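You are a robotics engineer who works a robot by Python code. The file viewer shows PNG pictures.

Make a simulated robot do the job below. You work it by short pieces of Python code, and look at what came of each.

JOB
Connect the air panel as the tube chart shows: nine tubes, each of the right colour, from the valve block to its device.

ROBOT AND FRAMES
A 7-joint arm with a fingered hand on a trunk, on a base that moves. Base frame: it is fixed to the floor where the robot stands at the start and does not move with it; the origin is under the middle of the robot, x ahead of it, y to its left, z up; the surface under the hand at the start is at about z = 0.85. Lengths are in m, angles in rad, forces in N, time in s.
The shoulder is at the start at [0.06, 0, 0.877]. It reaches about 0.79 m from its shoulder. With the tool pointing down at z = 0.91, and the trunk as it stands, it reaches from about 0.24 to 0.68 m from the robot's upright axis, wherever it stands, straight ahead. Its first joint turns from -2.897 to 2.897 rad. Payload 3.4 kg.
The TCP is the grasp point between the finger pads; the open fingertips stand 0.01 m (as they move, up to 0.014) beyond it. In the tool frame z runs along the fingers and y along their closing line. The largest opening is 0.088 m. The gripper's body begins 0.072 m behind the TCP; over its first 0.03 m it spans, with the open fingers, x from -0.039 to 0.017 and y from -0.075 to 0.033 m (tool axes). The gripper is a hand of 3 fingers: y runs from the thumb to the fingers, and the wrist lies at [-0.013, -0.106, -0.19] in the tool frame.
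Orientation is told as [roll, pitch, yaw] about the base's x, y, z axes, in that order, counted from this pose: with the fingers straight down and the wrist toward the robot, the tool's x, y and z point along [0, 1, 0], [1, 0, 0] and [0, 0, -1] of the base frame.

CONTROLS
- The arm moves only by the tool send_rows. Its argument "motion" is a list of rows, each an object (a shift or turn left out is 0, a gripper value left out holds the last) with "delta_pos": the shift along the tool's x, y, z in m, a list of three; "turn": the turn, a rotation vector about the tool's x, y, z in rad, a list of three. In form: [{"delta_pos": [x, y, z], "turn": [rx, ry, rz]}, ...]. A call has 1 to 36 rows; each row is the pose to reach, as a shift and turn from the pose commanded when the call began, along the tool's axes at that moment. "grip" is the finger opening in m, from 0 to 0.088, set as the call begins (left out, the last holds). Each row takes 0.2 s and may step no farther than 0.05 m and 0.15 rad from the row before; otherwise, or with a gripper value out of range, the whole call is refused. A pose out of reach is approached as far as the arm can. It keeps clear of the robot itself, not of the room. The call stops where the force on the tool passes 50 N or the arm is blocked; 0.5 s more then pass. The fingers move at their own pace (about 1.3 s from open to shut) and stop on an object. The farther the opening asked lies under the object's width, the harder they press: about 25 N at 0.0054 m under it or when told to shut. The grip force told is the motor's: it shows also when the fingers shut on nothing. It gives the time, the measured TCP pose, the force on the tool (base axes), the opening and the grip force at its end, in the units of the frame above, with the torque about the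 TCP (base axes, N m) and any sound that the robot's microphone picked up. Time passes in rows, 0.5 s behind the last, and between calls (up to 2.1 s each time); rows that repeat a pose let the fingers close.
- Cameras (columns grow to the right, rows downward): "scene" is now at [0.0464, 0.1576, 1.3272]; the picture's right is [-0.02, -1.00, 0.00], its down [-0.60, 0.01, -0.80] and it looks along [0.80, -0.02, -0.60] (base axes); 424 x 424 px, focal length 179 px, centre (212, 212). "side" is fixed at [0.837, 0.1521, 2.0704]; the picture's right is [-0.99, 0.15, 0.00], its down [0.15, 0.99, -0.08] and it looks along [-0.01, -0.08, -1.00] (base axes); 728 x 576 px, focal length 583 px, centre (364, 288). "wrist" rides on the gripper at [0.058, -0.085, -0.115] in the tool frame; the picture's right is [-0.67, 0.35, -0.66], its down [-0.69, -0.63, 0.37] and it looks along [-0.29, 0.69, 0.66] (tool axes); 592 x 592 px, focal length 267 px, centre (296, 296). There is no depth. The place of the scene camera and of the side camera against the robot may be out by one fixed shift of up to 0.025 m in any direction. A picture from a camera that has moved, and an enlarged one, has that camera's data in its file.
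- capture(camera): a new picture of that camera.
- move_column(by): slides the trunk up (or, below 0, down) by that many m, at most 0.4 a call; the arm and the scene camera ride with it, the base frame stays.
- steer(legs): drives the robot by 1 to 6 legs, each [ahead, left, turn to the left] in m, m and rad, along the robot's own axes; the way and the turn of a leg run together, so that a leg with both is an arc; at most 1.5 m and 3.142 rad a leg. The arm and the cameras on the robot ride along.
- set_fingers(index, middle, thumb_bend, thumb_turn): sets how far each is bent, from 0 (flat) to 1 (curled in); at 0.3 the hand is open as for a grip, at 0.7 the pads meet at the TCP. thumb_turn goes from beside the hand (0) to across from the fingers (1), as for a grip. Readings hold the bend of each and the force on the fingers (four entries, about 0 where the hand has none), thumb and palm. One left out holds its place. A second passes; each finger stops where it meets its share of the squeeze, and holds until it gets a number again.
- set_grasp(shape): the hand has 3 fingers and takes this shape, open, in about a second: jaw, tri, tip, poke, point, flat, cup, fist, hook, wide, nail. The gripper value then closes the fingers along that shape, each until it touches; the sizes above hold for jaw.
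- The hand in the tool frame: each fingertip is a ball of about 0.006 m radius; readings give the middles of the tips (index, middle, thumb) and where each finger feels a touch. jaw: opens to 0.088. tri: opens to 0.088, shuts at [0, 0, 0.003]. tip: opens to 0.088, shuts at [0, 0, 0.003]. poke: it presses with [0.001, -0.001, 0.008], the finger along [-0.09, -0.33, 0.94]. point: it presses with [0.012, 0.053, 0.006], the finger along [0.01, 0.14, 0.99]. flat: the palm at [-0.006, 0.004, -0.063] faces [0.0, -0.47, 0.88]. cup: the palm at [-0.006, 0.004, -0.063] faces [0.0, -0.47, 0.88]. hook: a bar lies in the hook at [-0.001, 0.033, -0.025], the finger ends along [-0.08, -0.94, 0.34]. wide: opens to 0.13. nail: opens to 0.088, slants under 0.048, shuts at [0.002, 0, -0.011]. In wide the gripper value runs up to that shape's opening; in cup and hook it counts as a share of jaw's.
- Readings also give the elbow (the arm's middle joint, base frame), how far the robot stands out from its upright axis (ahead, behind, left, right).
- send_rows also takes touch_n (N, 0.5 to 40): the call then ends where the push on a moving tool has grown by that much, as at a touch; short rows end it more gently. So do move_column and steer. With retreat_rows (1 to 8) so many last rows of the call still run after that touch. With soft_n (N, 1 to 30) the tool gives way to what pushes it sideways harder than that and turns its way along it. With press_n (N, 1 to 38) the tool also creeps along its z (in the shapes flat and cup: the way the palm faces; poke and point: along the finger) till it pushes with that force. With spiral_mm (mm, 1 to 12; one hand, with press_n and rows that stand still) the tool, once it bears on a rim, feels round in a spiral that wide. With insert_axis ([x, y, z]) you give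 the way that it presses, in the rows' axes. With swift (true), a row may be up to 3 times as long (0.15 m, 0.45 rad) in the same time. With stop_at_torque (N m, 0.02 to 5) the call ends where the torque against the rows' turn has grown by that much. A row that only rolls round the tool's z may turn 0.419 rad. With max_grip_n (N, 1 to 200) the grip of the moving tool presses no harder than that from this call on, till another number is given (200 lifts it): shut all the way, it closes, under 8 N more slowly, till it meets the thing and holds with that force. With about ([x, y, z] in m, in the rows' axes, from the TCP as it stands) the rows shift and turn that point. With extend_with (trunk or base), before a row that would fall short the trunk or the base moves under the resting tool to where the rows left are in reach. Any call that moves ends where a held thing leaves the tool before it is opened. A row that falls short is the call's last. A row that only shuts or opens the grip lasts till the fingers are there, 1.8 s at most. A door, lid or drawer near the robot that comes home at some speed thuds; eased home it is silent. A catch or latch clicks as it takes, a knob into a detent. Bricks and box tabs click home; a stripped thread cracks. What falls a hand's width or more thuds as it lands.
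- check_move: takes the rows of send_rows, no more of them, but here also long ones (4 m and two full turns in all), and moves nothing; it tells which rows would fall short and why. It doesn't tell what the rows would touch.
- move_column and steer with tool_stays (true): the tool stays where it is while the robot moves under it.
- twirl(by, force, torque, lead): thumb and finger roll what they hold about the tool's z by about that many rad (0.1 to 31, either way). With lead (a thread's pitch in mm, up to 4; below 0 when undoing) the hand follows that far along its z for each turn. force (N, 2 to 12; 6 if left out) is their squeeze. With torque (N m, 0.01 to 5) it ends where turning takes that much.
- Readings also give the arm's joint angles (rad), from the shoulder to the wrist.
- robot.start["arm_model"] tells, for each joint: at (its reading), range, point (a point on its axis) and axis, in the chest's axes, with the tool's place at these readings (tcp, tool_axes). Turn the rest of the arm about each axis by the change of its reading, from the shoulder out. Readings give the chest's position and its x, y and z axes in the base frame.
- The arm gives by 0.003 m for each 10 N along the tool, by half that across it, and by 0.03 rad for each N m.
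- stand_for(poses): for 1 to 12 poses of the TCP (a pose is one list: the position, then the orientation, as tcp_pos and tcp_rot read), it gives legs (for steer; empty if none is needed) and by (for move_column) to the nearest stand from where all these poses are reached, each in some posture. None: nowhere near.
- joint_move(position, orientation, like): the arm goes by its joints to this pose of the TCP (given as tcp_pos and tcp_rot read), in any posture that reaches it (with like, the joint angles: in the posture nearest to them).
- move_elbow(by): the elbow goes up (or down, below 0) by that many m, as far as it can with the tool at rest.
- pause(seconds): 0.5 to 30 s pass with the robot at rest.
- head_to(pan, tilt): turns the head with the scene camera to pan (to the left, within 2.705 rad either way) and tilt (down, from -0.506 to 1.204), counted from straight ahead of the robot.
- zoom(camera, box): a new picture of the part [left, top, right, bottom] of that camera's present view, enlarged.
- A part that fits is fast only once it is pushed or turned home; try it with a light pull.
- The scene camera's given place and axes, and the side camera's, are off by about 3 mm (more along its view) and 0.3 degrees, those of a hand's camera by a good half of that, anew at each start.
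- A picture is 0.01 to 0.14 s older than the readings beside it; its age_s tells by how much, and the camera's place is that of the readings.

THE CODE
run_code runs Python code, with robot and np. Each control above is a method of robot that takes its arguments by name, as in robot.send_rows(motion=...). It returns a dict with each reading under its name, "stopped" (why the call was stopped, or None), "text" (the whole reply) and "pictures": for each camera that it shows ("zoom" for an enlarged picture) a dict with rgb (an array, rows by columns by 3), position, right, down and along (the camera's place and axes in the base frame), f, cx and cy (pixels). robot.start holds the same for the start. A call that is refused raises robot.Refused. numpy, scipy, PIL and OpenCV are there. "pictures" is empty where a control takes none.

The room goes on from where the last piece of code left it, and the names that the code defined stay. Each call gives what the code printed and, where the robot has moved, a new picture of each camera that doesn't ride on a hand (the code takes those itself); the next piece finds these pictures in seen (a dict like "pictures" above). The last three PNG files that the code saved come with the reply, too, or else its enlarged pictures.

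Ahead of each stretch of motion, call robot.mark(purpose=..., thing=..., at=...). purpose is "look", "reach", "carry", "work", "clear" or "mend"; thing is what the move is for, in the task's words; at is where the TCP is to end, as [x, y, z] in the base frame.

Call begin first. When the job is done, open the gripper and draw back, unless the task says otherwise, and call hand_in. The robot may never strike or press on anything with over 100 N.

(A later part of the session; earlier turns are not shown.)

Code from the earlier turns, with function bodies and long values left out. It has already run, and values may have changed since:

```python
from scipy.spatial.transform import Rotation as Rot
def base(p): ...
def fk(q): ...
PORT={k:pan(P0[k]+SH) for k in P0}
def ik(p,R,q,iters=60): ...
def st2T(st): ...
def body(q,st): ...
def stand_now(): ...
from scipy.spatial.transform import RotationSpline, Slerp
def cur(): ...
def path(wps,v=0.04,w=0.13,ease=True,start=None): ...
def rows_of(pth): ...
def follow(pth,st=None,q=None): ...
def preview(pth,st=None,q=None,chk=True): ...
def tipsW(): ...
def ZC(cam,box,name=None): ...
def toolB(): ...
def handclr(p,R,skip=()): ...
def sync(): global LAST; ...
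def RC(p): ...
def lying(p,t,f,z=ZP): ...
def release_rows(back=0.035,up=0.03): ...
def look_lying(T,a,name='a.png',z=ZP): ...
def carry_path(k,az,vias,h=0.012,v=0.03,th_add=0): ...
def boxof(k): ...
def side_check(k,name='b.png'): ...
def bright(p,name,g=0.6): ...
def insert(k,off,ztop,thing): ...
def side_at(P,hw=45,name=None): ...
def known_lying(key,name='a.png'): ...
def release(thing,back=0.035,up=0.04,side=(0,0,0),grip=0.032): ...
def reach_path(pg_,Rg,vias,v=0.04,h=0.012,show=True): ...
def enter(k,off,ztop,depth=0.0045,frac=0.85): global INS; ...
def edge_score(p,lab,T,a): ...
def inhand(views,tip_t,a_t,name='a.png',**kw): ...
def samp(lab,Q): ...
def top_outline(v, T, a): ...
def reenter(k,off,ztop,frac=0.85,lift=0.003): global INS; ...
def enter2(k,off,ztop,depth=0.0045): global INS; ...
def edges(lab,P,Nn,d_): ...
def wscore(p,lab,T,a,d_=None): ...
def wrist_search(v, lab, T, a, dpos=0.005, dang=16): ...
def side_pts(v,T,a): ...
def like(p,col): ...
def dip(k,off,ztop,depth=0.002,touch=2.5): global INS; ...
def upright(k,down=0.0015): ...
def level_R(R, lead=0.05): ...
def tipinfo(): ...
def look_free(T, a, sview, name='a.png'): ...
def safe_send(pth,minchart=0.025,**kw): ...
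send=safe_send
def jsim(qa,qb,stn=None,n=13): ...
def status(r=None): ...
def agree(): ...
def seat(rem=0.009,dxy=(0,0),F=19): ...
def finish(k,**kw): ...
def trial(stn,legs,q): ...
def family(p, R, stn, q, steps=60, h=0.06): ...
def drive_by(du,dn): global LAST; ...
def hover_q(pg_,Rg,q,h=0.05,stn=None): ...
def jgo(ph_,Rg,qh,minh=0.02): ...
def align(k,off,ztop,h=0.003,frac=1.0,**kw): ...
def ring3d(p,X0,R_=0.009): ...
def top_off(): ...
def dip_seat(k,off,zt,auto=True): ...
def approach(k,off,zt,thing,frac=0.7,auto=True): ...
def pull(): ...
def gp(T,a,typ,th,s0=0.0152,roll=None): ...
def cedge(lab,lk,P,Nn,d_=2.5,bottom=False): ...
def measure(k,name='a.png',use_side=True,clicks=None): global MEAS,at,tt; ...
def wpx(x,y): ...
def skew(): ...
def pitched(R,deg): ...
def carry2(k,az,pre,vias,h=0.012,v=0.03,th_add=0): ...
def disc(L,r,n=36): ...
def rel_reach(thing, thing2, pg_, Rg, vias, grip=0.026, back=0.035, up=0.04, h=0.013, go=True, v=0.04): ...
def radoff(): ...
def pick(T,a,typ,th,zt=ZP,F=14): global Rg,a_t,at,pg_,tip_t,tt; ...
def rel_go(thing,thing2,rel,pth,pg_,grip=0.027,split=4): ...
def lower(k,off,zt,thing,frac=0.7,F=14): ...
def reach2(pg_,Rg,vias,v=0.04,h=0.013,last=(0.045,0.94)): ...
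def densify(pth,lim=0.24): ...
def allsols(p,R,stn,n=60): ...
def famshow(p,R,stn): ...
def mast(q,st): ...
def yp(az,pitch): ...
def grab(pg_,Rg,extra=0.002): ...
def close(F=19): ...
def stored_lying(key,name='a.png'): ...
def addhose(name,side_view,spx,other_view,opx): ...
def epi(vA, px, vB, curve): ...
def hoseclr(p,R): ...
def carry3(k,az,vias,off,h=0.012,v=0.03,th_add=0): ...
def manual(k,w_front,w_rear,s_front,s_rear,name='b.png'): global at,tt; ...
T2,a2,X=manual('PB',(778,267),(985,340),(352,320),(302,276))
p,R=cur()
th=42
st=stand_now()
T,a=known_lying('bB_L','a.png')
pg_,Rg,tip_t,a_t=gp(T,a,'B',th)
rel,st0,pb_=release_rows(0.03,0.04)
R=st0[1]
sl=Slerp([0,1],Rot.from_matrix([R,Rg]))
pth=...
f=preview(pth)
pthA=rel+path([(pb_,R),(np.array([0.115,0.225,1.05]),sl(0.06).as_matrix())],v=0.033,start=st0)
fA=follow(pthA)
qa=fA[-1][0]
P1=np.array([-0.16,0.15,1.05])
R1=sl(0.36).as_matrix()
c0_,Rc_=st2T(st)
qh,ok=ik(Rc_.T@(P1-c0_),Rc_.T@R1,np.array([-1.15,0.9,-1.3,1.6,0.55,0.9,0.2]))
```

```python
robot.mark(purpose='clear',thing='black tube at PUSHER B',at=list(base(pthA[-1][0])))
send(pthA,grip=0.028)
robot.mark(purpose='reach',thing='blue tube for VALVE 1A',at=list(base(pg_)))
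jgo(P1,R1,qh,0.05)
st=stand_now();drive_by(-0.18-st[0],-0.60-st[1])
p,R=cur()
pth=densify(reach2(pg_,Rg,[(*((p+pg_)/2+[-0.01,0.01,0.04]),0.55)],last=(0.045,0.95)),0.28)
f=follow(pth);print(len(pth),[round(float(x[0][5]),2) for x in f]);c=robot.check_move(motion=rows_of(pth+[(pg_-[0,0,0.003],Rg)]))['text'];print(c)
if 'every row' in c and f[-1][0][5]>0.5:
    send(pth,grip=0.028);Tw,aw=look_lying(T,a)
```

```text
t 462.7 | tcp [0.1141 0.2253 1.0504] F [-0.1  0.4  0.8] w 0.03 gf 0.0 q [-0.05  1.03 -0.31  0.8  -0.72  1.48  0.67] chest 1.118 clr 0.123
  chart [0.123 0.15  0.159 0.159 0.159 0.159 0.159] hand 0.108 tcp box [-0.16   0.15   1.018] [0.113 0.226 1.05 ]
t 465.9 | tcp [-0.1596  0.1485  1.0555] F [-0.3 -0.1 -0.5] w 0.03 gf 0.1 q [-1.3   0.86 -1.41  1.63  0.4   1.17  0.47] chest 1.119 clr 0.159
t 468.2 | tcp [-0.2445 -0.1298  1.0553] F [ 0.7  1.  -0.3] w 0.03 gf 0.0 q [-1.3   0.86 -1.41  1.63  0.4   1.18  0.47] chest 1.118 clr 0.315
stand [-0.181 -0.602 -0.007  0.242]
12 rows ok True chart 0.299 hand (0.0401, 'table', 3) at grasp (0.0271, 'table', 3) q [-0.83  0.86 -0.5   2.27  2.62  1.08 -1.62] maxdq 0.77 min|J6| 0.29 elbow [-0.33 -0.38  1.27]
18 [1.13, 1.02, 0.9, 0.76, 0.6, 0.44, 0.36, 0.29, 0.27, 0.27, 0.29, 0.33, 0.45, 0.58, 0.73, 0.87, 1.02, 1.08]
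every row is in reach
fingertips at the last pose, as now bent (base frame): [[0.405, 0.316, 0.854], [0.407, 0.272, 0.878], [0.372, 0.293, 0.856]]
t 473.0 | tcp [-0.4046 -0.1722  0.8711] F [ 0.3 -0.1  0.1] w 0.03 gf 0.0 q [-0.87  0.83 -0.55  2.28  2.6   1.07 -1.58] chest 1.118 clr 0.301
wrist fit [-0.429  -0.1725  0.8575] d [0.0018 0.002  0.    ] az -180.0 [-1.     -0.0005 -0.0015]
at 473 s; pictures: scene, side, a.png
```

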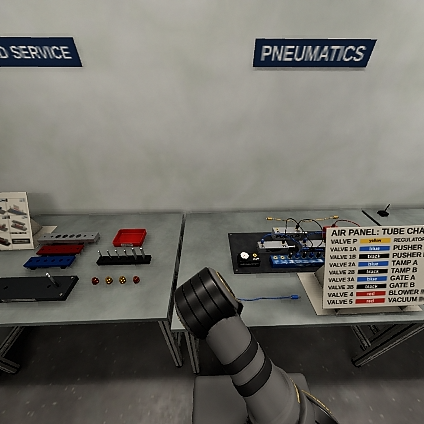

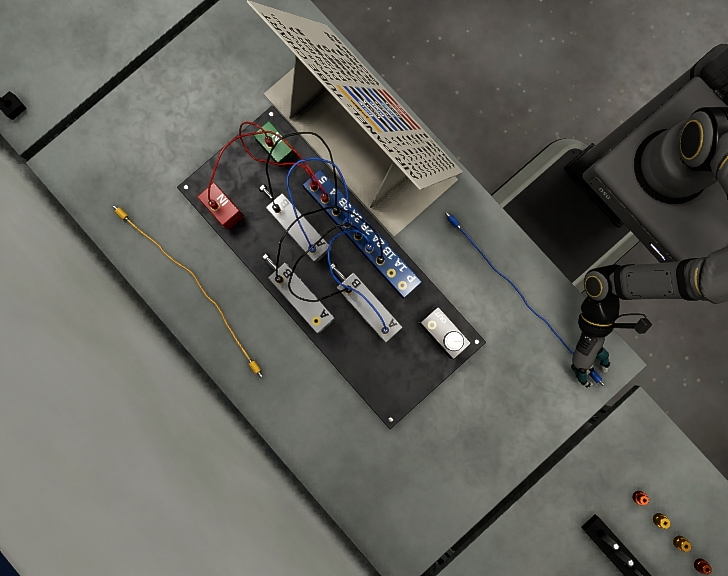

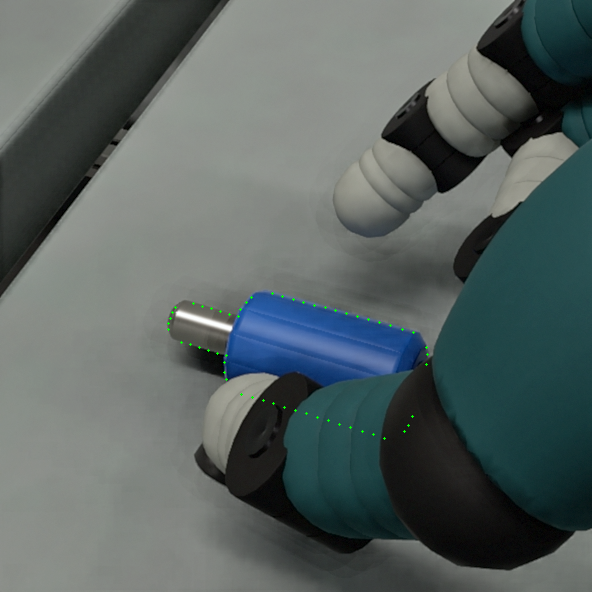

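```python
grab.__defaults__=(0.0015,)
ok=pick(0.25*T+0.75*Tw+[0.0005,0,0],a,'B',th,F=17);print(ok)
p,R=cur()
pth=path([(p+[0.003,0.001,0.04],R),(np.array([-0.375,-0.16,1.12]),yp(178,28)),(np.array([-0.335,-0.115,1.30]),yp(166,15)),(np.array([-0.29,-0.01,1.375]),yp(148,11))],v=0.03)
f=preview(pth)
```

```text
t 474.3 | tcp [-0.4047 -0.1731  0.8601] F [ 0.1  1.1 -0.9] w 0.03 gf 0.0 q [-0.87  0.87 -0.53  2.27  2.62  1.08 -1.59] chest 1.118 clr 0.301
tips z [np.float64(0.8574), np.float64(0.8592)]
t 476.5 | tcp [-0.4045 -0.1732  0.86  ] F [ 0.6  0.5 -0.1] w 0.0105 gf 16.9 q [-0.87  0.87 -0.53  2.27  2.62  1.08 -1.59] chest 1.118 clr 0.301
   > mean force: [0.04, -0.14, 0.34]
[[0.0032, 0.0101, 0.0033], [-0.0078, -0.0032, -0.0473], [-0.0009, -0.0111, 0.0022]]
score 11.5 tip_t [ 0.0169 -0.0036  0.0194] a_t [ 0.6807 -0.1631  0.7142] theta 43.6 tip(panel) [-0.4283 -0.1782  0.8595] axis [-0.9864 -0.1619  0.0281]
tip distance 0.0216 radial skew -0.0022 axial -0.0036 gf 16.9 touch [[0.0024, 0.0079, 0.0031], None, [-0.0001, -0.0069, 0.002]]
radial offset 0.0001 tips z [0.8599 0.8581]
True
22 rows; ok True min clr 0.290 end q [-0.7  -0.03 -0.66  1.64  1.23  0.34  0.18] max dq 0.14
every row is in reach
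fingertips at the last pose, as now bent (base frame): [[0.599, 0.299, 1.378], [0.587, 0.248, 1.376], [0.578, 0.297, 1.374]]
at 477 s; pictures: scene, side, a.png
```

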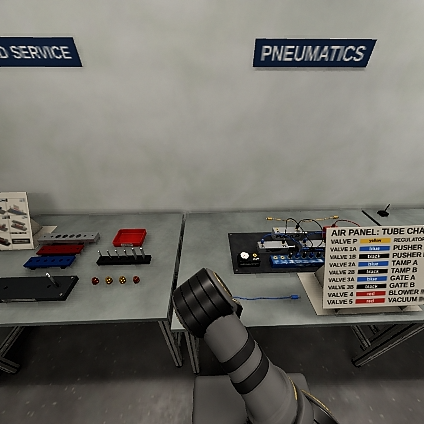

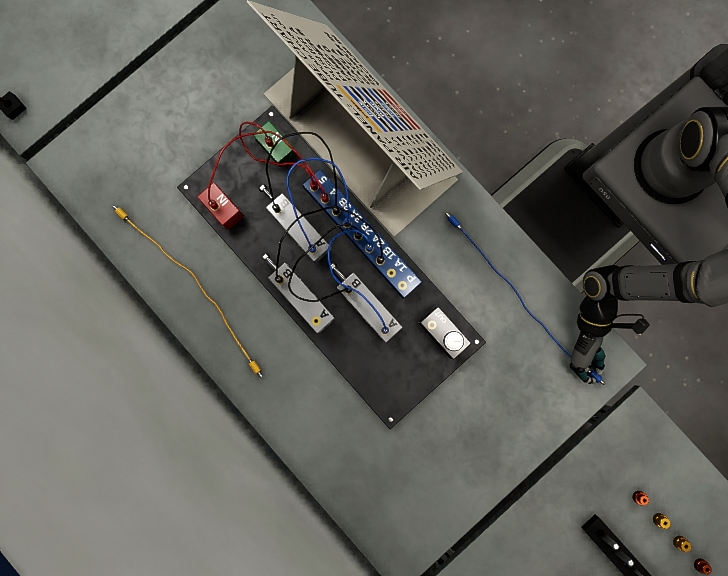

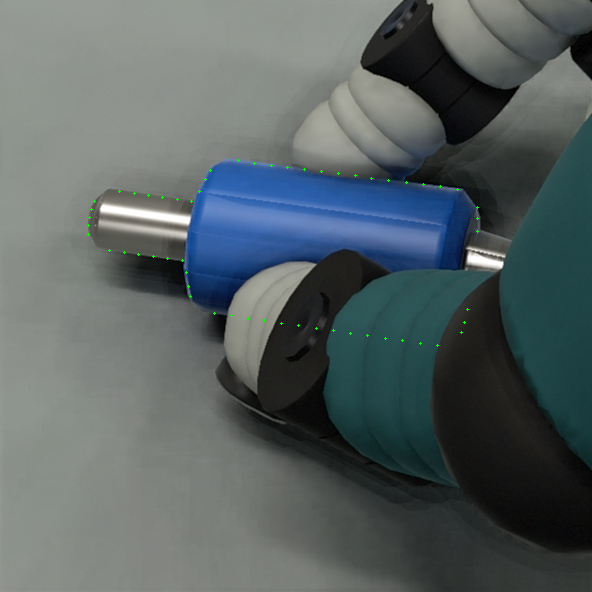

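```python
robot.mark(purpose='carry',thing='blue tube to VALVE 1A',at=list(base(PORT['1A']+[0,0,0.04])))
r=send([(p,R),(p+[0,0,0.004],R)]+pth[:2],grip=0.0,max_grip_n=9);print(r['fingertips'])
v=ZC('wrist',[225,305,325,405]);tt,at=inhand([v],tip_t,a_t);skew();radoff()
```

```text
t 477.9 | tcp [-0.4012 -0.1718  0.905 ] F [-0.  -0.2  0.2] w 0.0106 gf 8.8 q [-0.89  0.69 -0.6   2.34  2.51  1.   -1.55] chest 1.118 clr 0.301
[[0.0006, 0.0119, 0.0026], [-0.008, -0.0015, -0.0497], [0.0033, -0.0108, 0.0021]]
score 12.5 tip_t [0.0181 0.0025 0.0205] a_t [0.7294 0.0517 0.6822] theta 46.9 tip(panel) [-0.428  -0.1702  0.9036] axis [-0.9948  0.0525  0.0878]
tip distance 0.0229 radial skew 0.0022 axial 0.0016 gf 8.8 touch [[-0.0006, 0.007, 0.0039], None, [0.0023, -0.0064, 0.003]]
radial offset 0.0022 tips z [0.9023 0.9052]
at 478 s; pictures: scene, side, a.png
```

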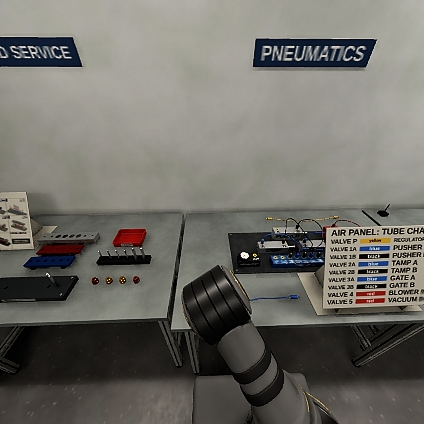

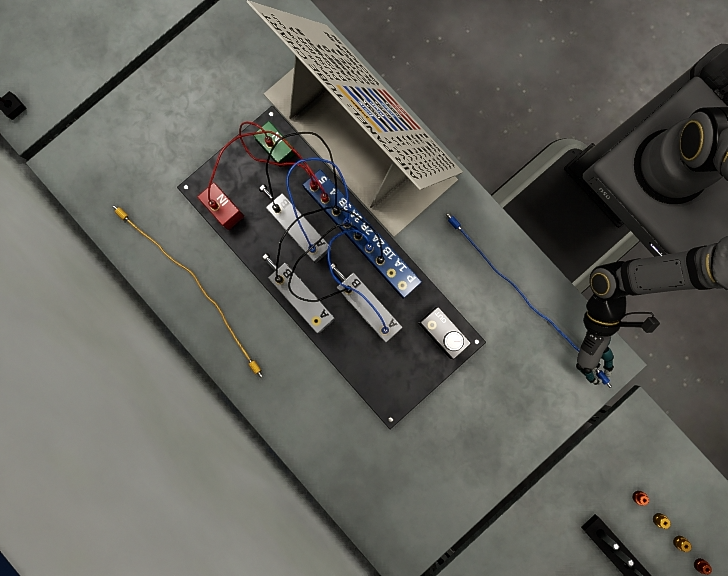

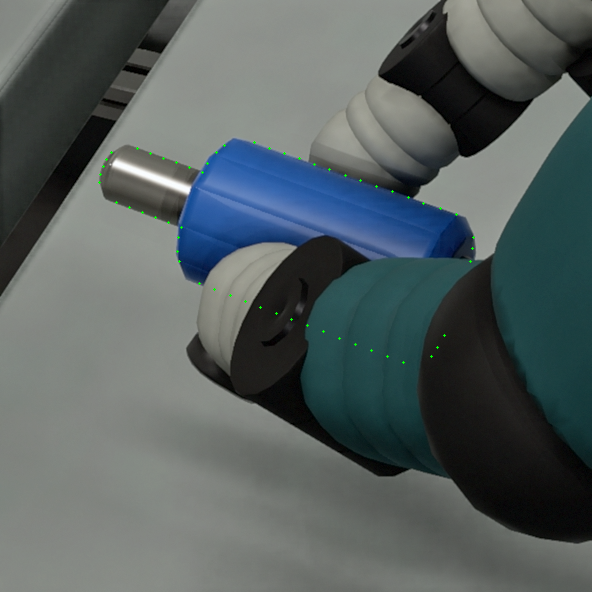

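```python
robot.mark(purpose='mend',thing='blue plug: set down and pinch at its middle',at=list(base(pg_)))
p,R=cur()
r=send(path([(pg_+[0,0,0.003],Rg)],v=0.02));p,R=cur()
r=send([(p,R)]*2+[(p+[0,0,0.001],R)],grip=0.027)
vs=side_at(cur()[0],24);bright(vs,'b.png',0.7);Tw,aw=look_lying(Tw,a)
```

```text
t 479.3 | tcp [-0.4027 -0.1732  0.8631] F [-0.2 -0.6 -0.2] w 0.0094 gf 9.0 q [-0.86  0.87 -0.53  2.27  2.62  1.09 -1.6 ] chest 1.118 clr 0.299
t 481.2 | tcp [-0.4028 -0.1735  0.8632] F [0.4 1.2 0. ] w 0.0253 gf 0.0 q [-0.86  0.87 -0.53  2.27  2.62  1.09 -1.6 ] chest 1.118 clr 0.299
wrist fit [-0.4294 -0.1724  0.8575] d [-0.0004  0.0002 -0.    ] az 177.0 [-0.9986  0.0527 -0.0017]
at 481 s; pictures: scene, side, b.png, a.png
```

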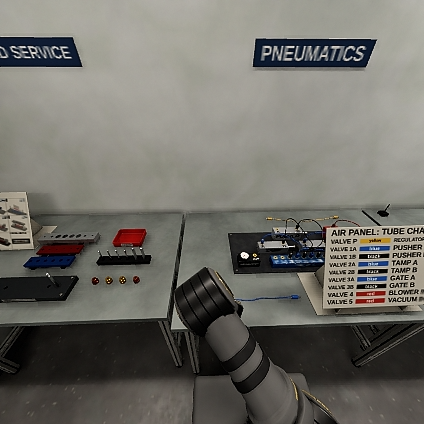

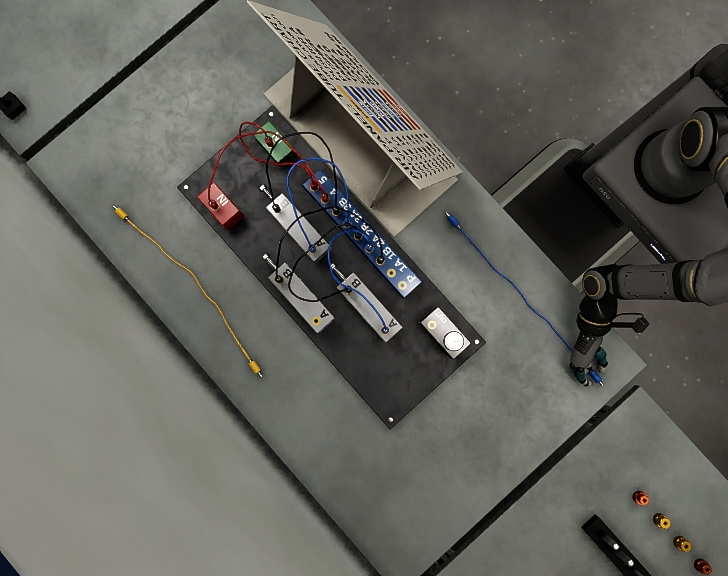

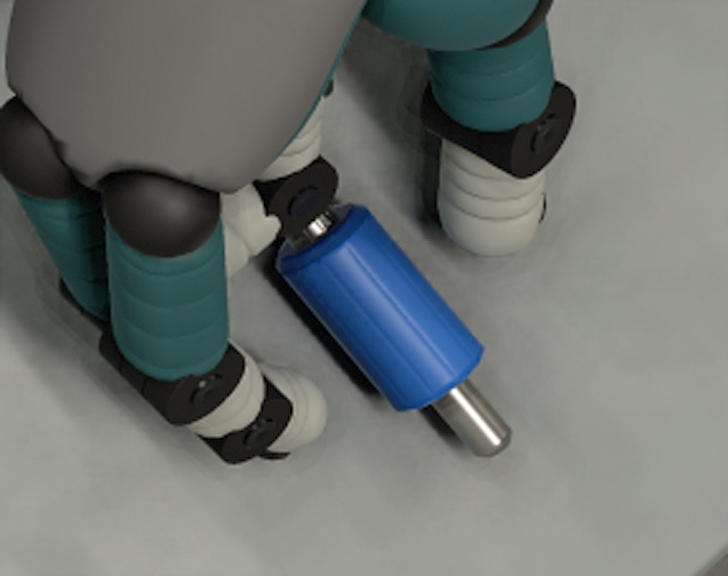

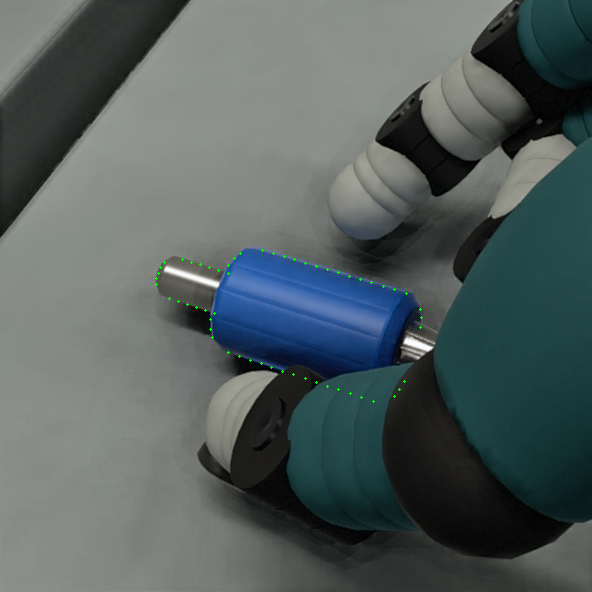

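```python
Ts,as_=lying(vs,(497,447),(318,228));am_=(as_+aw)/2;am_[2]=0;am_/=np.linalg.norm(am_)
ROLL=0.0;th=44;pg_,Rg,tip_t,a_t=gp(0.25*Ts+0.75*Tw,am_,'B',th);p,R=cur()
r=send([(pg_+[0,0,0.001],Rg),(pg_+[0,0,-0.001],Rg),(pg_+[0,0,-0.0023],Rg),(pg_+[0,0,-0.0023],Rg),(pg_+[0,0,-0.0023],Rg)]);print(tipsW()[[0,2]][:,2],r.get('mean force'))
if r['mean force'][2]>0.7:
    r=close(13);v=ZC('wrist',[225,305,325,405]);tt,at=inhand([v],tip_t,a_t);skew();radoff()
```

```text
clicks [-0.4303 -0.1732  0.8575] len 0.0379 az 176.7 | fit [-0.4302 -0.1731  0.8575] az 177.6
t 482.5 | tcp [-0.4034 -0.1725  0.8606] F [-0.8  0.  -0.5] w 0.0253 gf 0.0 q [-0.9   0.85 -0.53  2.29  2.7   1.04 -1.64] chest 1.118 clr 0.309
   > mean force: [0.19, 0.16, -0.41]
[0.8559 0.8569] [0.19, 0.16, -0.41]
at 482 s; pictures: scene, side
```

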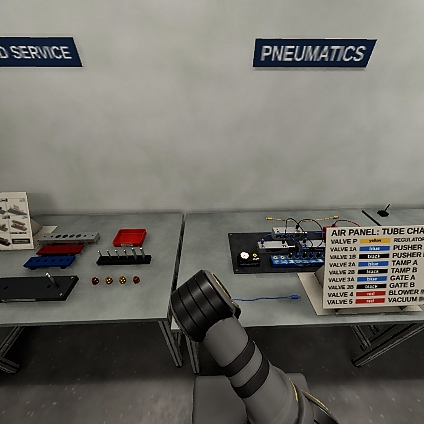

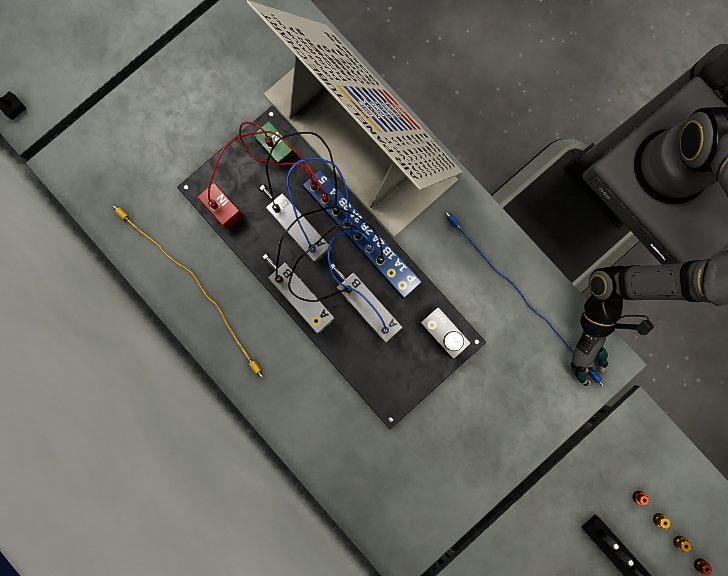

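```python
p,R=cur();r=send([(p+[0,0,-0.0012],R)]*3);print(tipsW()[[0,2]][:,2],r.get('mean force'))
r=close(13);v=ZC('wrist',[225,305,325,405]);tt,at=inhand([v],tip_t,a_t);skew();radoff()
```

```text
t 483.1 | tcp [-0.4019 -0.1721  0.8604] F [ 0.3 -0.6  2.8] w 0.0258 gf 0.0 q [-0.89  0.86 -0.53  2.29  2.7   1.04 -1.63] chest 1.118 clr 0.309
   > mean force: [0.2, -0.34, 2.06]
[0.8561 0.8581] [0.2, -0.34, 2.06]
t 484.8 | tcp [-0.4021 -0.1723  0.8601] F [-0.8 -0.7  2.1] w 0.0077 gf 6.0 q [-0.9   0.86 -0.53  2.29  2.7   1.04 -1.64] chest 1.118 clr 0.309
   > mean force: [-0.23, -0.05, 2.56]
[[0.0014, 0.0099, 0.0046], [-0.0074, -0.0027, -0.0449], [0.0008, -0.0128, 0.0029]]
score 11.6 tip_t [ 0.0195 -0.0019  0.0191] a_t [ 0.7165 -0.0469  0.696 ] theta 45.8 tip(panel) [-0.4296 -0.1742  0.8598] axis [-0.9994 -0.0081  0.0327]
tip distance 0.0228 radial skew 0.0008 axial -0.0016 gf 6.0 touch [[0.0016, 0.0058, 0.0039], None, [-0.0001, -0.0097, 0.0039]]
radial offset -0.0018 tips z [0.8568 0.8576]
at 485 s; pictures: scene, side, a.png
```

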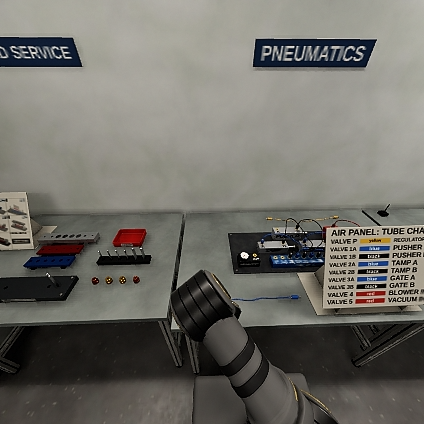

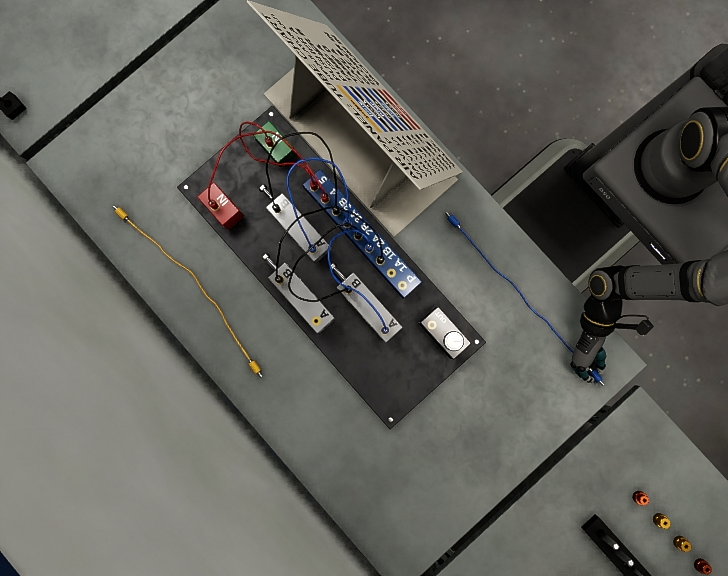

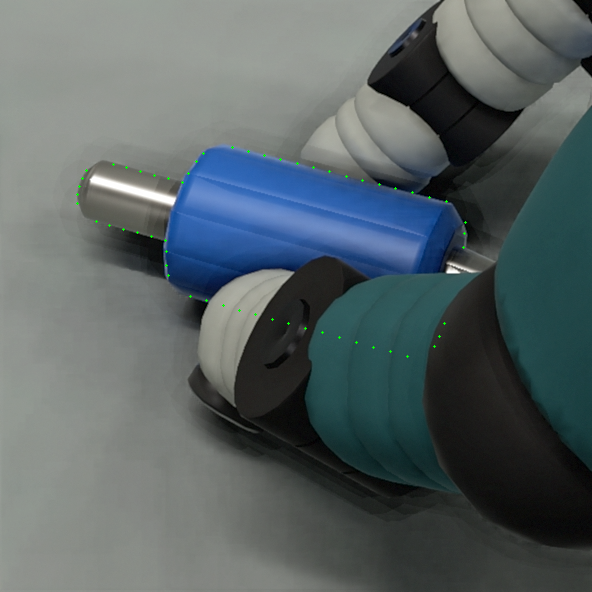

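```python
p,R=cur()
pth=path([(p+[0.003,0.001,0.04],R),(np.array([-0.375,-0.16,1.12]),yp(176,28)),(np.array([-0.335,-0.115,1.30]),yp(165,15)),(np.array([-0.29,-0.01,1.375]),yp(148,11))],v=0.03)
f=preview(pth)
robot.mark(purpose='carry',thing='blue tube to VALVE 1A',at=list(base(PORT['1A']+[0,0,0.04])))
r=send(pth,grip=0.0,max_grip_n=17);d,s=skew()
if not r['stopped']:
    s0_=stand_now();drive_by(-0.085-s0_[0],-0.322-s0_[1]);skew()
    v=ZC('wrist',[225,305,325,405]);tt,at=inhand([v],tt,at,'c.png')
    vz=ZC('side',[265,205,445,435],'a.png');s_=ZC('scene',[190,200,340,350],'b.png')
```

```text
22 rows; ok True min clr 0.296 end q [-0.69 -0.03 -0.65  1.64  1.23  0.34  0.18] max dq 0.15
every row is in reach
fingertips at the last pose, as now bent (base frame): [[0.596, 0.301, 1.375], [0.585, 0.249, 1.377], [0.574, 0.299, 1.376]]
t 489.9 | tcp [-0.2918 -0.0123  1.3768] F [ 0.2  0.3 -0.9] w 0.0083 gf 7.9 q [-0.64 -0.04 -0.58  1.65  1.19  0.32  0.2 ] chest 1.118 clr 0.328
tip distance 0.0214 radial skew 0.0009 axial -0.0007 gf 7.9 touch [[0.0009, 0.0075, 0.0038], None, [0.0004, -0.0083, 0.0037]]
t 492.5 | tcp [-0.1968  0.2701  1.3752] F [ 0.7  0.6 -0.8] w 0.0082 gf 7.6 q [-0.64 -0.04 -0.58  1.65  1.2   0.32  0.2 ] chest 1.119 clr 0.150
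stand [-0.086 -0.319 -0.007  0.243]
tip distance 0.0225 radial skew 0.0004 axial -0.0002 gf 7.6 touch [[0.0013, 0.0065, 0.0042], None, [0.0002, -0.0081, 0.0035]]
score 13.6 tip_t [ 0.022  -0.0009  0.0164] a_t [ 0.8072 -0.0232  0.5898] theta 53.8 tip(panel) [-0.2145  0.28    1.3936] axis [-0.6342  0.3691  0.6794]
at 496 s; pictures: scene, side, c.png, a.png, b.png
```

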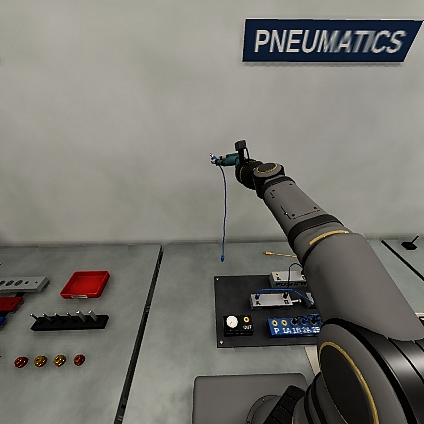

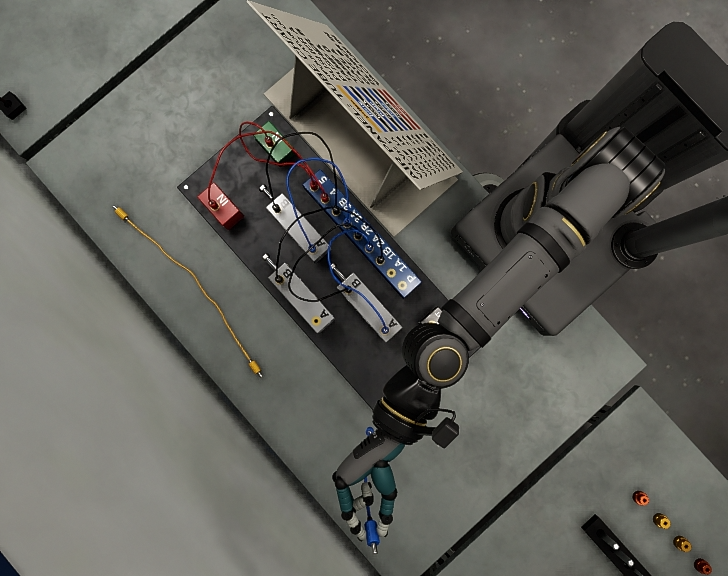

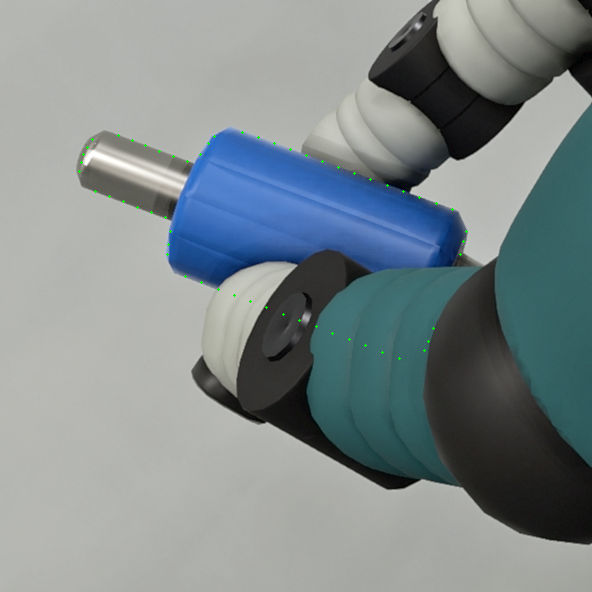

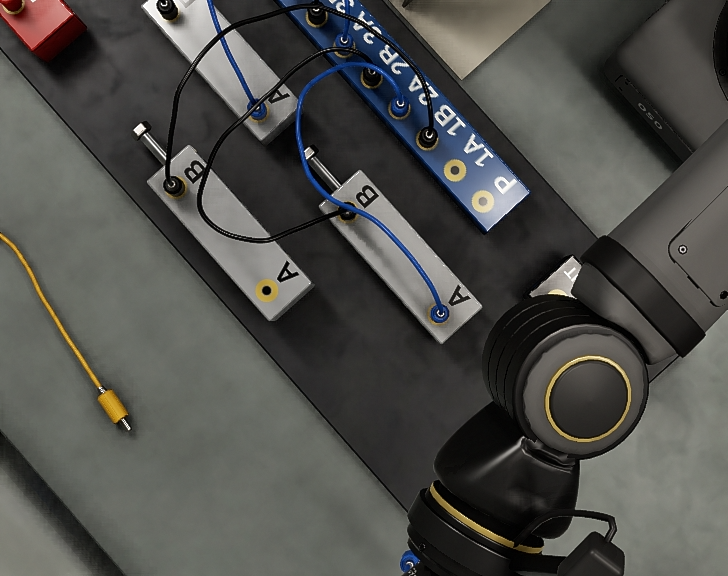

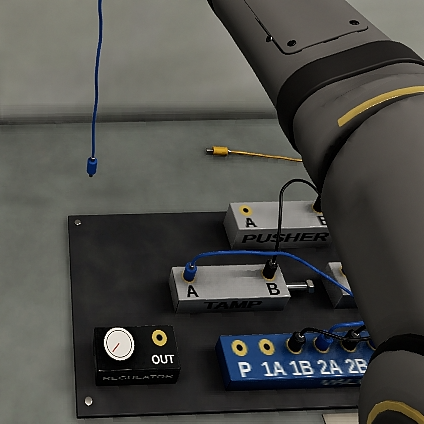

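```python
blue=[(191,262),(200,254),(230,253),(270,254),(310,266),(345,287)]
HOSE=[]
for px in [(432,290),(415,262),(385,230),(345,208),(312,185),(300,140)]:
    X,e=epi(vz,px,s_,blue);HOSE.append(X);print('blue',X.round(3),round(e,4))
black=[(272,257),(278,220),(281,192),(293,181),(310,186),(322,203)]
for px in [(320,222),(285,236),(245,241),(215,228),(201,198)]:
    X,e=epi(vz,px,s_,black);HOSE.append(X);print('black',X.round(3),round(e,4))
HOSE=np.array(HOSE)
for az in (-48,-52,-56):
    pth=carry3('1A',az,[(-0.175,0.32,1.295,0.03),(-0.158,0.288,1.24,0.12),(-0.10,0.18,1.135,0.45),(-0.012,0.045,1.04,0.86)],np.array([0,0,0.03]),v=0.028,th_add=1)
f=follow(pth)
for (P,Q),x in list(zip(pth,f))[::2]+[(pth[-1],f[-1])]: print(P.round(3),x[0].round(2),'%.3f'%x[2],handclr(P,Q),hoseclr(P,Q),body(x[0],stand_now())[2][3].round(2))
```

```text
blue [-0.026  0.082  0.964] 0.0003
blue [-0.002  0.078  0.971] 0.0004
blue [0.032 0.078 0.968] 0.0003
blue [0.066 0.089 0.942] 0.0003
blue [0.1   0.095 0.916] 0.0004
blue [0.133 0.078 0.912] 0.0002
black [0.068 0.111 0.973] 0.0
black [0.075 0.137 1.005] 0.0
black [0.097 0.163 0.957] 0.0
black [0.116 0.173 0.984] 0.0001
black [0.143 0.166 0.971] 0.0002
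1A -48 26 rows ok True chart 0.150 hand (0.0148, 'plug1B', 3) hose (0.016, 8, 1) seat (0.0023, 'dial', 14) q [-0.67  0.7  -0.46  2.22 -0.92  0.99  1.55] min q4 1.59 maxdq 0.38
1A -52 26 rows ok True chart 0.150 hand (0.0132, 'plug1B', 3) hose (0.014, 8, 1) seat (0.0093, 'valve', 0) q [-0.68  0.73 -0.5   2.17 -0.83  1.01  1.5 ] min q4 1.59 maxdq 0.39
1A -56 26 rows ok True chart 0.150 hand (0.0118, 'plug1B', 3) hose (0.014, 8, 1) seat (0.0079, 'plug1B', 3) q [-0.69  0.76 -0.53  2.12 -0.74  1.03  1.45] min q4 1.59 maxdq 0.39
[-0.195  0.281  1.367] [-0.63  0.01 -0.61  1.63  1.3   0.35  0.11] 0.150 (0.1345, 'wall', 3) (0.378, 13, 7) [-0.09 -0.22  1.38]
[-0.184  0.314  1.325] [-0.56  0.17 -0.63  1.59  1.54  0.42 -0.09] 0.150 (0.1015, 'wall', 3) (0.341, 13, 7) [-0.1  -0.19  1.37]
[-0.169  0.313  1.274] [-0.55  0.19 -0.64  1.66  1.54  0.43 -0.16] 0.150 (0.1021, 'wall', 3) (0.31, 13, 7) [-0.11 -0.18  1.37]
[-0.155  0.282  1.232] [-0.63  0.09 -0.69  1.79  1.13  0.37  0.09] 0.150 (0.1337, 'wall', 3) (0.294, 375, 7) [-0.1  -0.21  1.38]
[-0.137  0.248  1.195] [-0.75  0.01 -0.76  1.84  0.37  0.41  0.67] 0.150 (0.1676, 'wall', 3) (0.278, 8, 7) [-0.09 -0.22  1.38]
[-0.117  0.211  1.161] [-0.77 -0.05 -0.73  1.89 -0.13  0.57  1.03] 0.150 (0.2036, 'wall', 4) (0.237, 6, 7) [-0.08 -0.23  1.38]
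[-0.097  0.175  1.131] [-0.77 -0.06 -0.67  1.92 -0.39  0.76  1.16] 0.150 (0.218, 'plugTA', 3) (0.199, 3, 7) [-0.08 -0.24  1.38]
[-0.075  0.137  1.106] [-0.78 -0.05 -0.64  1.96 -0.54  0.94  1.22] 0.150 (0.18, 'plugTA', 3) (0.159, 3, 0) [-0.08 -0.23  1.38]
[-0.052  0.1    1.084] [-0.79 -0.01 -0.62  2.01 -0.65  1.1   1.24] 0.150 (0.15, 'plugTA', 3) (0.12, 3, 1) [-0.09 -0.23  1.38]
[-0.028  0.065  1.059] [-0.79  0.08 -0.61  2.07 -0.73  1.21  1.26] 0.150 (0.1272, 'plugTA', 3) (0.086, 3, 1) [-0.1  -0.21  1.38]
[-0.002  0.034  1.027] [-0.79  0.22 -0.62  2.14 -0.78  1.23  1.28] 0.150 (0.1037, 'plugTB', 3) (0.061, 3, 1) [-0.13 -0.19  1.37]
[0.026 0.007 0.988] [-0.76  0.39 -0.62  2.2  -0.81  1.17  1.34] 0.150 (0.0637, 'plug1B', 3) (0.043, 4, 2) [-0.15 -0.15  1.35]
[0.033 0.001 0.942] [-0.72  0.63 -0.57  2.16 -0.77  1.11  1.4 ] 0.150 (0.0186, 'plug1B', 3) (0.016, 8, 1) [-0.18 -0.11  1.31]
[0.033 0.001 0.932] [-0.71  0.66 -0.56  2.15 -0.76  1.09  1.41] 0.150 (0.0118, 'plug1B', 3) (0.014, 8, 1) [-0.19 -0.11  1.31]
at 496 s; pictures: none, as the robot has not moved
```

```python
pth=densify(carry3('1A',-53.5,[(-0.175,0.32,1.295,0.03),(-0.158,0.288,1.24,0.12),(-0.10,0.18,1.135,0.45),(-0.012,0.045,1.04,0.86)],np.array([0,0,0.03]),v=0.028,th_add=1),0.28)
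c=robot.check_move(motion=rows_of(pth))['text'];print(len(pth),c)
if 'every row' in c:
    robot.mark(purpose='carry',thing='blue tube to VALVE 1A',at=list(base(pth[-1][0])))
    r=send(pth,grip=0.0,max_grip_n=17);skew()
    if not r['stopped']: off,zt=measure('1A')
    vz=ZC('side',[265,215,465,465],'b.png')
```

```text
1A -53.5 26 rows ok True chart 0.150 hand (0.0127, 'plug1B', 3) hose (0.014, 8, 1) seat (0.0091, 'plug1B', 3) q [-0.69  0.74 -0.51  2.15 -0.8   1.02  1.48] min q4 1.59 maxdq 0.39
29 every row is in reach
fingertips at the last pose, as now bent (base frame): [[0.783, 0.026, 0.934], [0.785, 0.067, 0.97], [0.763, 0.034, 0.934]]
t 503.8 | tcp [0.0339 0.0012 0.9367] F [ 0.5  0.5 -0.6] w 0.01 gf 8.0 q [-0.68  0.61 -0.51  2.2  -0.84  1.09  1.44] chest 1.119 clr 0.150
tip distance 0.0224 radial skew 0.0002 axial -0.0010 gf 8.0 touch [[0.0013, 0.0064, 0.0029], None, [0.0013, -0.0085, 0.0032]]
wrist only: score 12.7 ring-tip [-0.0016  0.0024 -0.0168] axis [-0.0554  0.0421 -0.9976]
side: top score 1.14 depth -0.0020 lateral 0.0000; bottom score 0.85 dd 0.0006
joint: ring-tip [-0.0006  0.002  -0.017 ] axis [-0.0331  0.0338 -0.9989] theta 57.4 ring [0.0324 0.0004 0.8932] ft [[0.0006, 0.0105, 0.0035], [-0.0001, -0.0119, 0.0027]]
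at 504 s; pictures: scene, side, a.png, b.png
```

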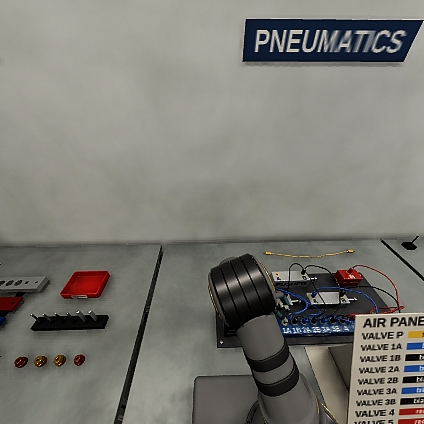

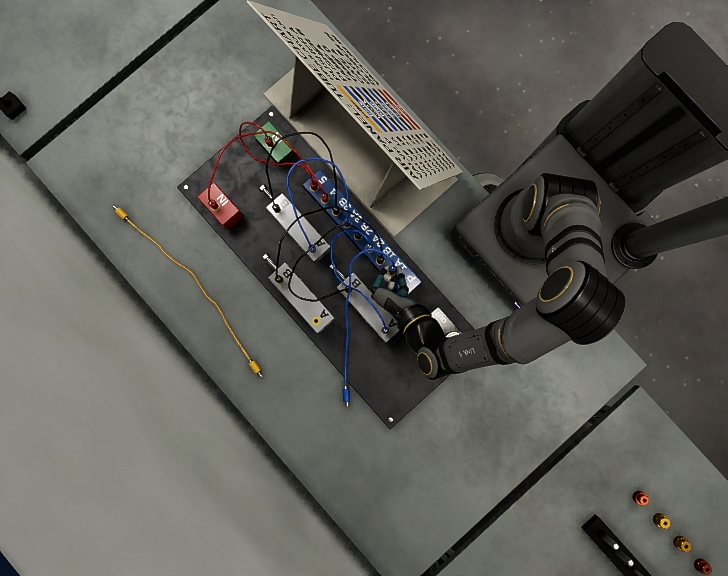

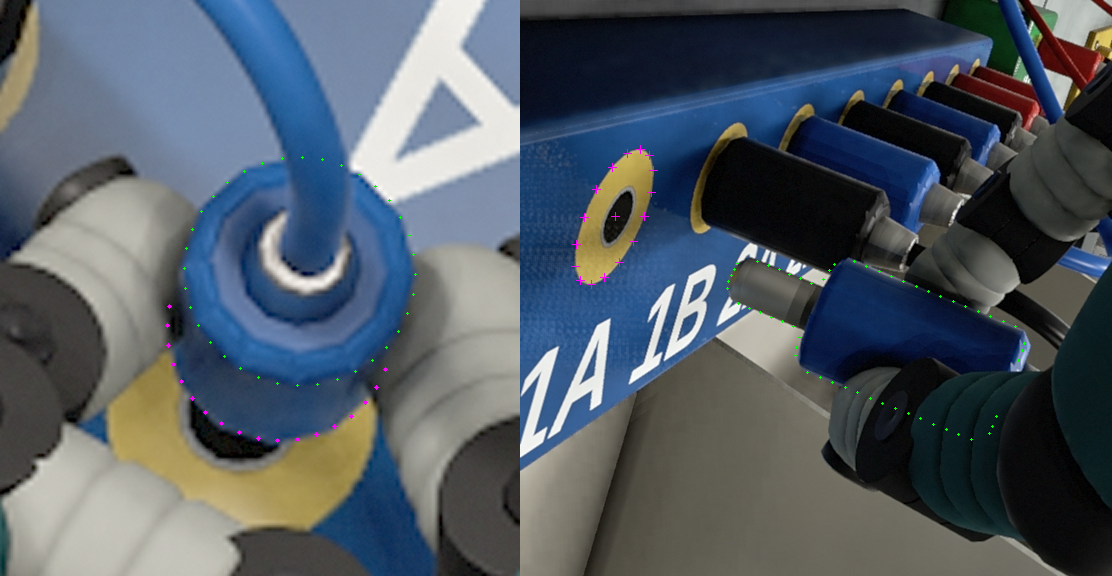

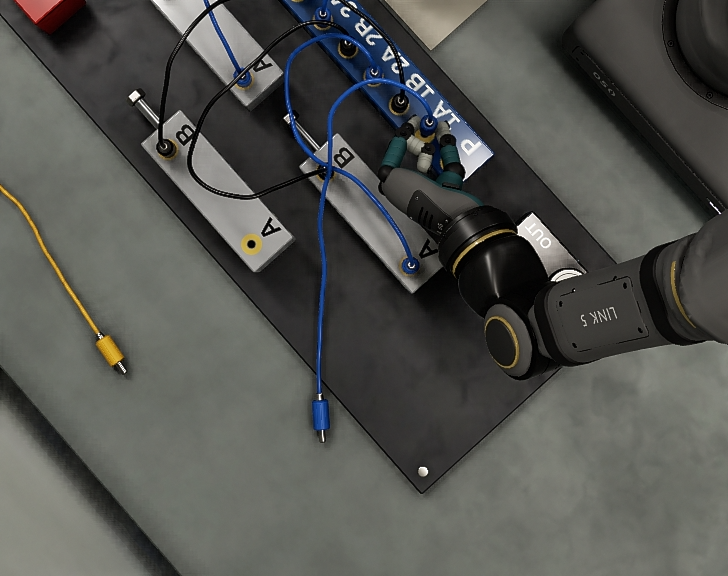

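```python
off,zt=lower('1A',off,zt,'blue tube into VALVE 1A',frac=0.4,F=15)
```

```text
seat clearance (0.0087, 'plug1B', 3)
t 504.9 | tcp [0.0309 0.0029 0.9253] F [ 0.6 -0.4  0.1] w 0.01 gf 7.1 q [-0.67  0.68 -0.49  2.16 -0.82  1.09  1.45] chest 1.120 clr 0.149
wrist only: score 12.9 ring-tip [-0.0017  0.0002 -0.0052] axis [ 0.0342  0.0158 -0.9993]
side: top score 1.14 depth -0.0012 lateral 0.0002; bottom score 0.87 dd -0.0006
joint: ring-tip [ 0.0002 -0.0005 -0.0054] axis [ 0.0137  0.0235 -0.9996] theta 56.7 ring [0.0324 0.002  0.8942] ft [[0.0001, 0.0105, 0.0029], [0.0012, -0.0122, 0.0016]]
agree 0.0020
tip distance 0.0228 radial skew 0.0017 axial 0.0002 gf 7.1 touch [[0.0011, 0.0063, 0.0032], None, [0.001, -0.0082, 0.003]]
at 505 s; pictures: scene, side, b.png
```

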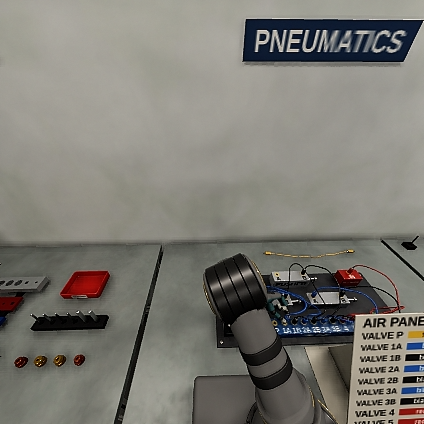

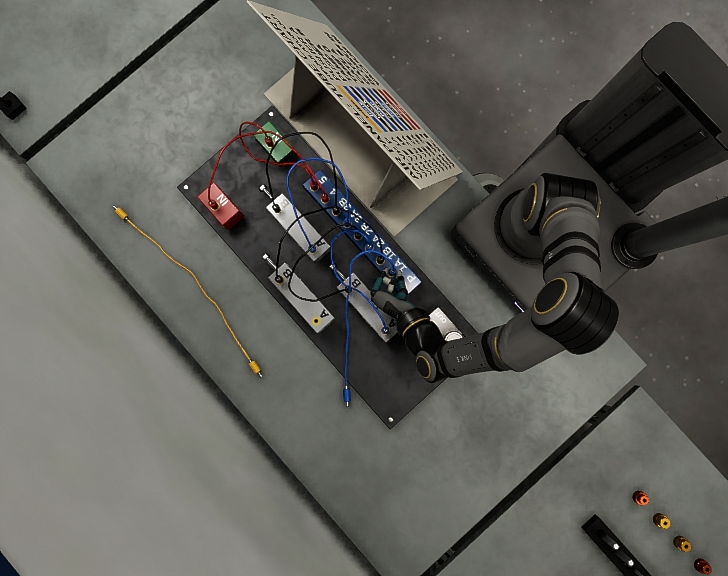

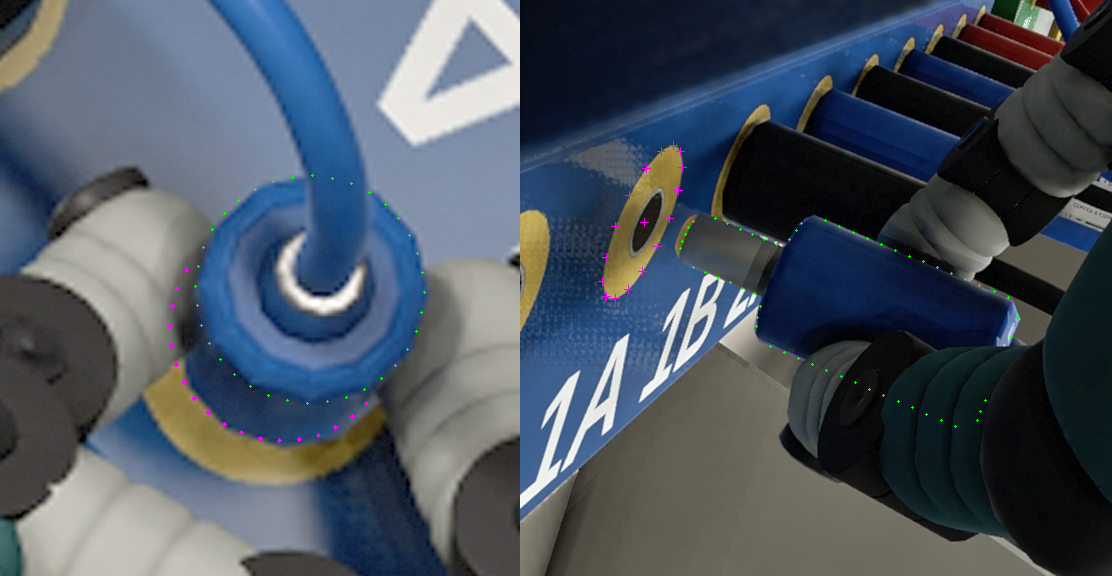

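```python
dip_seat('1A',np.array([0.0002,-0.0002,0]),0.8935);skew()
tv=ZC('side',[312,362,382,418],'b.png')
```

```text
t 508.0 | tcp [0.0323 0.0023 0.9164] F [-0.4  0.7 -1.4] w 0.0092 gf 12.1 q [-0.66  0.7  -0.48  2.15 -0.82  1.07  1.47] chest 1.120 clr 0.149
   > stopped in row 10: the force on the tool changed by as much as was asked; the commanded pose now lies on the r
depth 0.0032 [[0.0004, 0.0084, 0.0024], [-0.0073, -0.0017, -0.0495], [0.0012, -0.0122, 0.0016]]
   thumb-index dz -0.0008 mid y -0.0019 mid [ 0.0333 -0.0015  0.9156]
wrist only: score 12.1 ring-tip [-0.0019  0.0006  0.0031] axis [ 0.0383  0.0128 -0.9992]
side: top score 1.12 depth 0.0003 lateral 0.0003; bottom score 0.88 dd -0.0014
joint: ring-tip [-0.0004 -0.      0.003 ] axis [-0.0116  0.0314 -0.9994] theta 58.0 ring [0.0327 0.0009 0.8935] ft [[0.0004, 0.0084, 0.0024], [0.0012, -0.0122, 0.0016]]
lateral 0.0001 depth 0.0031 top [-0.0008  0.0011]
t 510.3 | tcp [0.0315 0.0028 0.9047] F [ 0.8  0.8 11.8] w 0.008 gf 19.1 q [-0.66  0.75 -0.47  2.13 -0.81  1.06  1.48] chest 1.118 clr 0.150
   > heard: snap
   thumb-index dz 0.0011 mid y -0.0006 mid [0.033  0.0007 0.9047]
sank 0.0117
t 511.5 | tcp [0.0329 0.0028 0.9101] F [ 0.9 -2.5 -6.7] w 0.0077 gf 19.1 q [-0.66  0.73 -0.48  2.14 -0.81  1.06  1.48] chest 1.119 clr 0.149
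   > mean force: [-1.79, -1.75, -4.88]
SEATED 1A pull -6.7
tip distance 0.0203 radial skew 0.0009 axial 0.0010 gf 19.1 touch [[0.0014, 0.0064, 0.0036], None, [0.0028, -0.0082, 0.0028]]
at 512 s; pictures: scene, side, c.png, a.png, b.png
```

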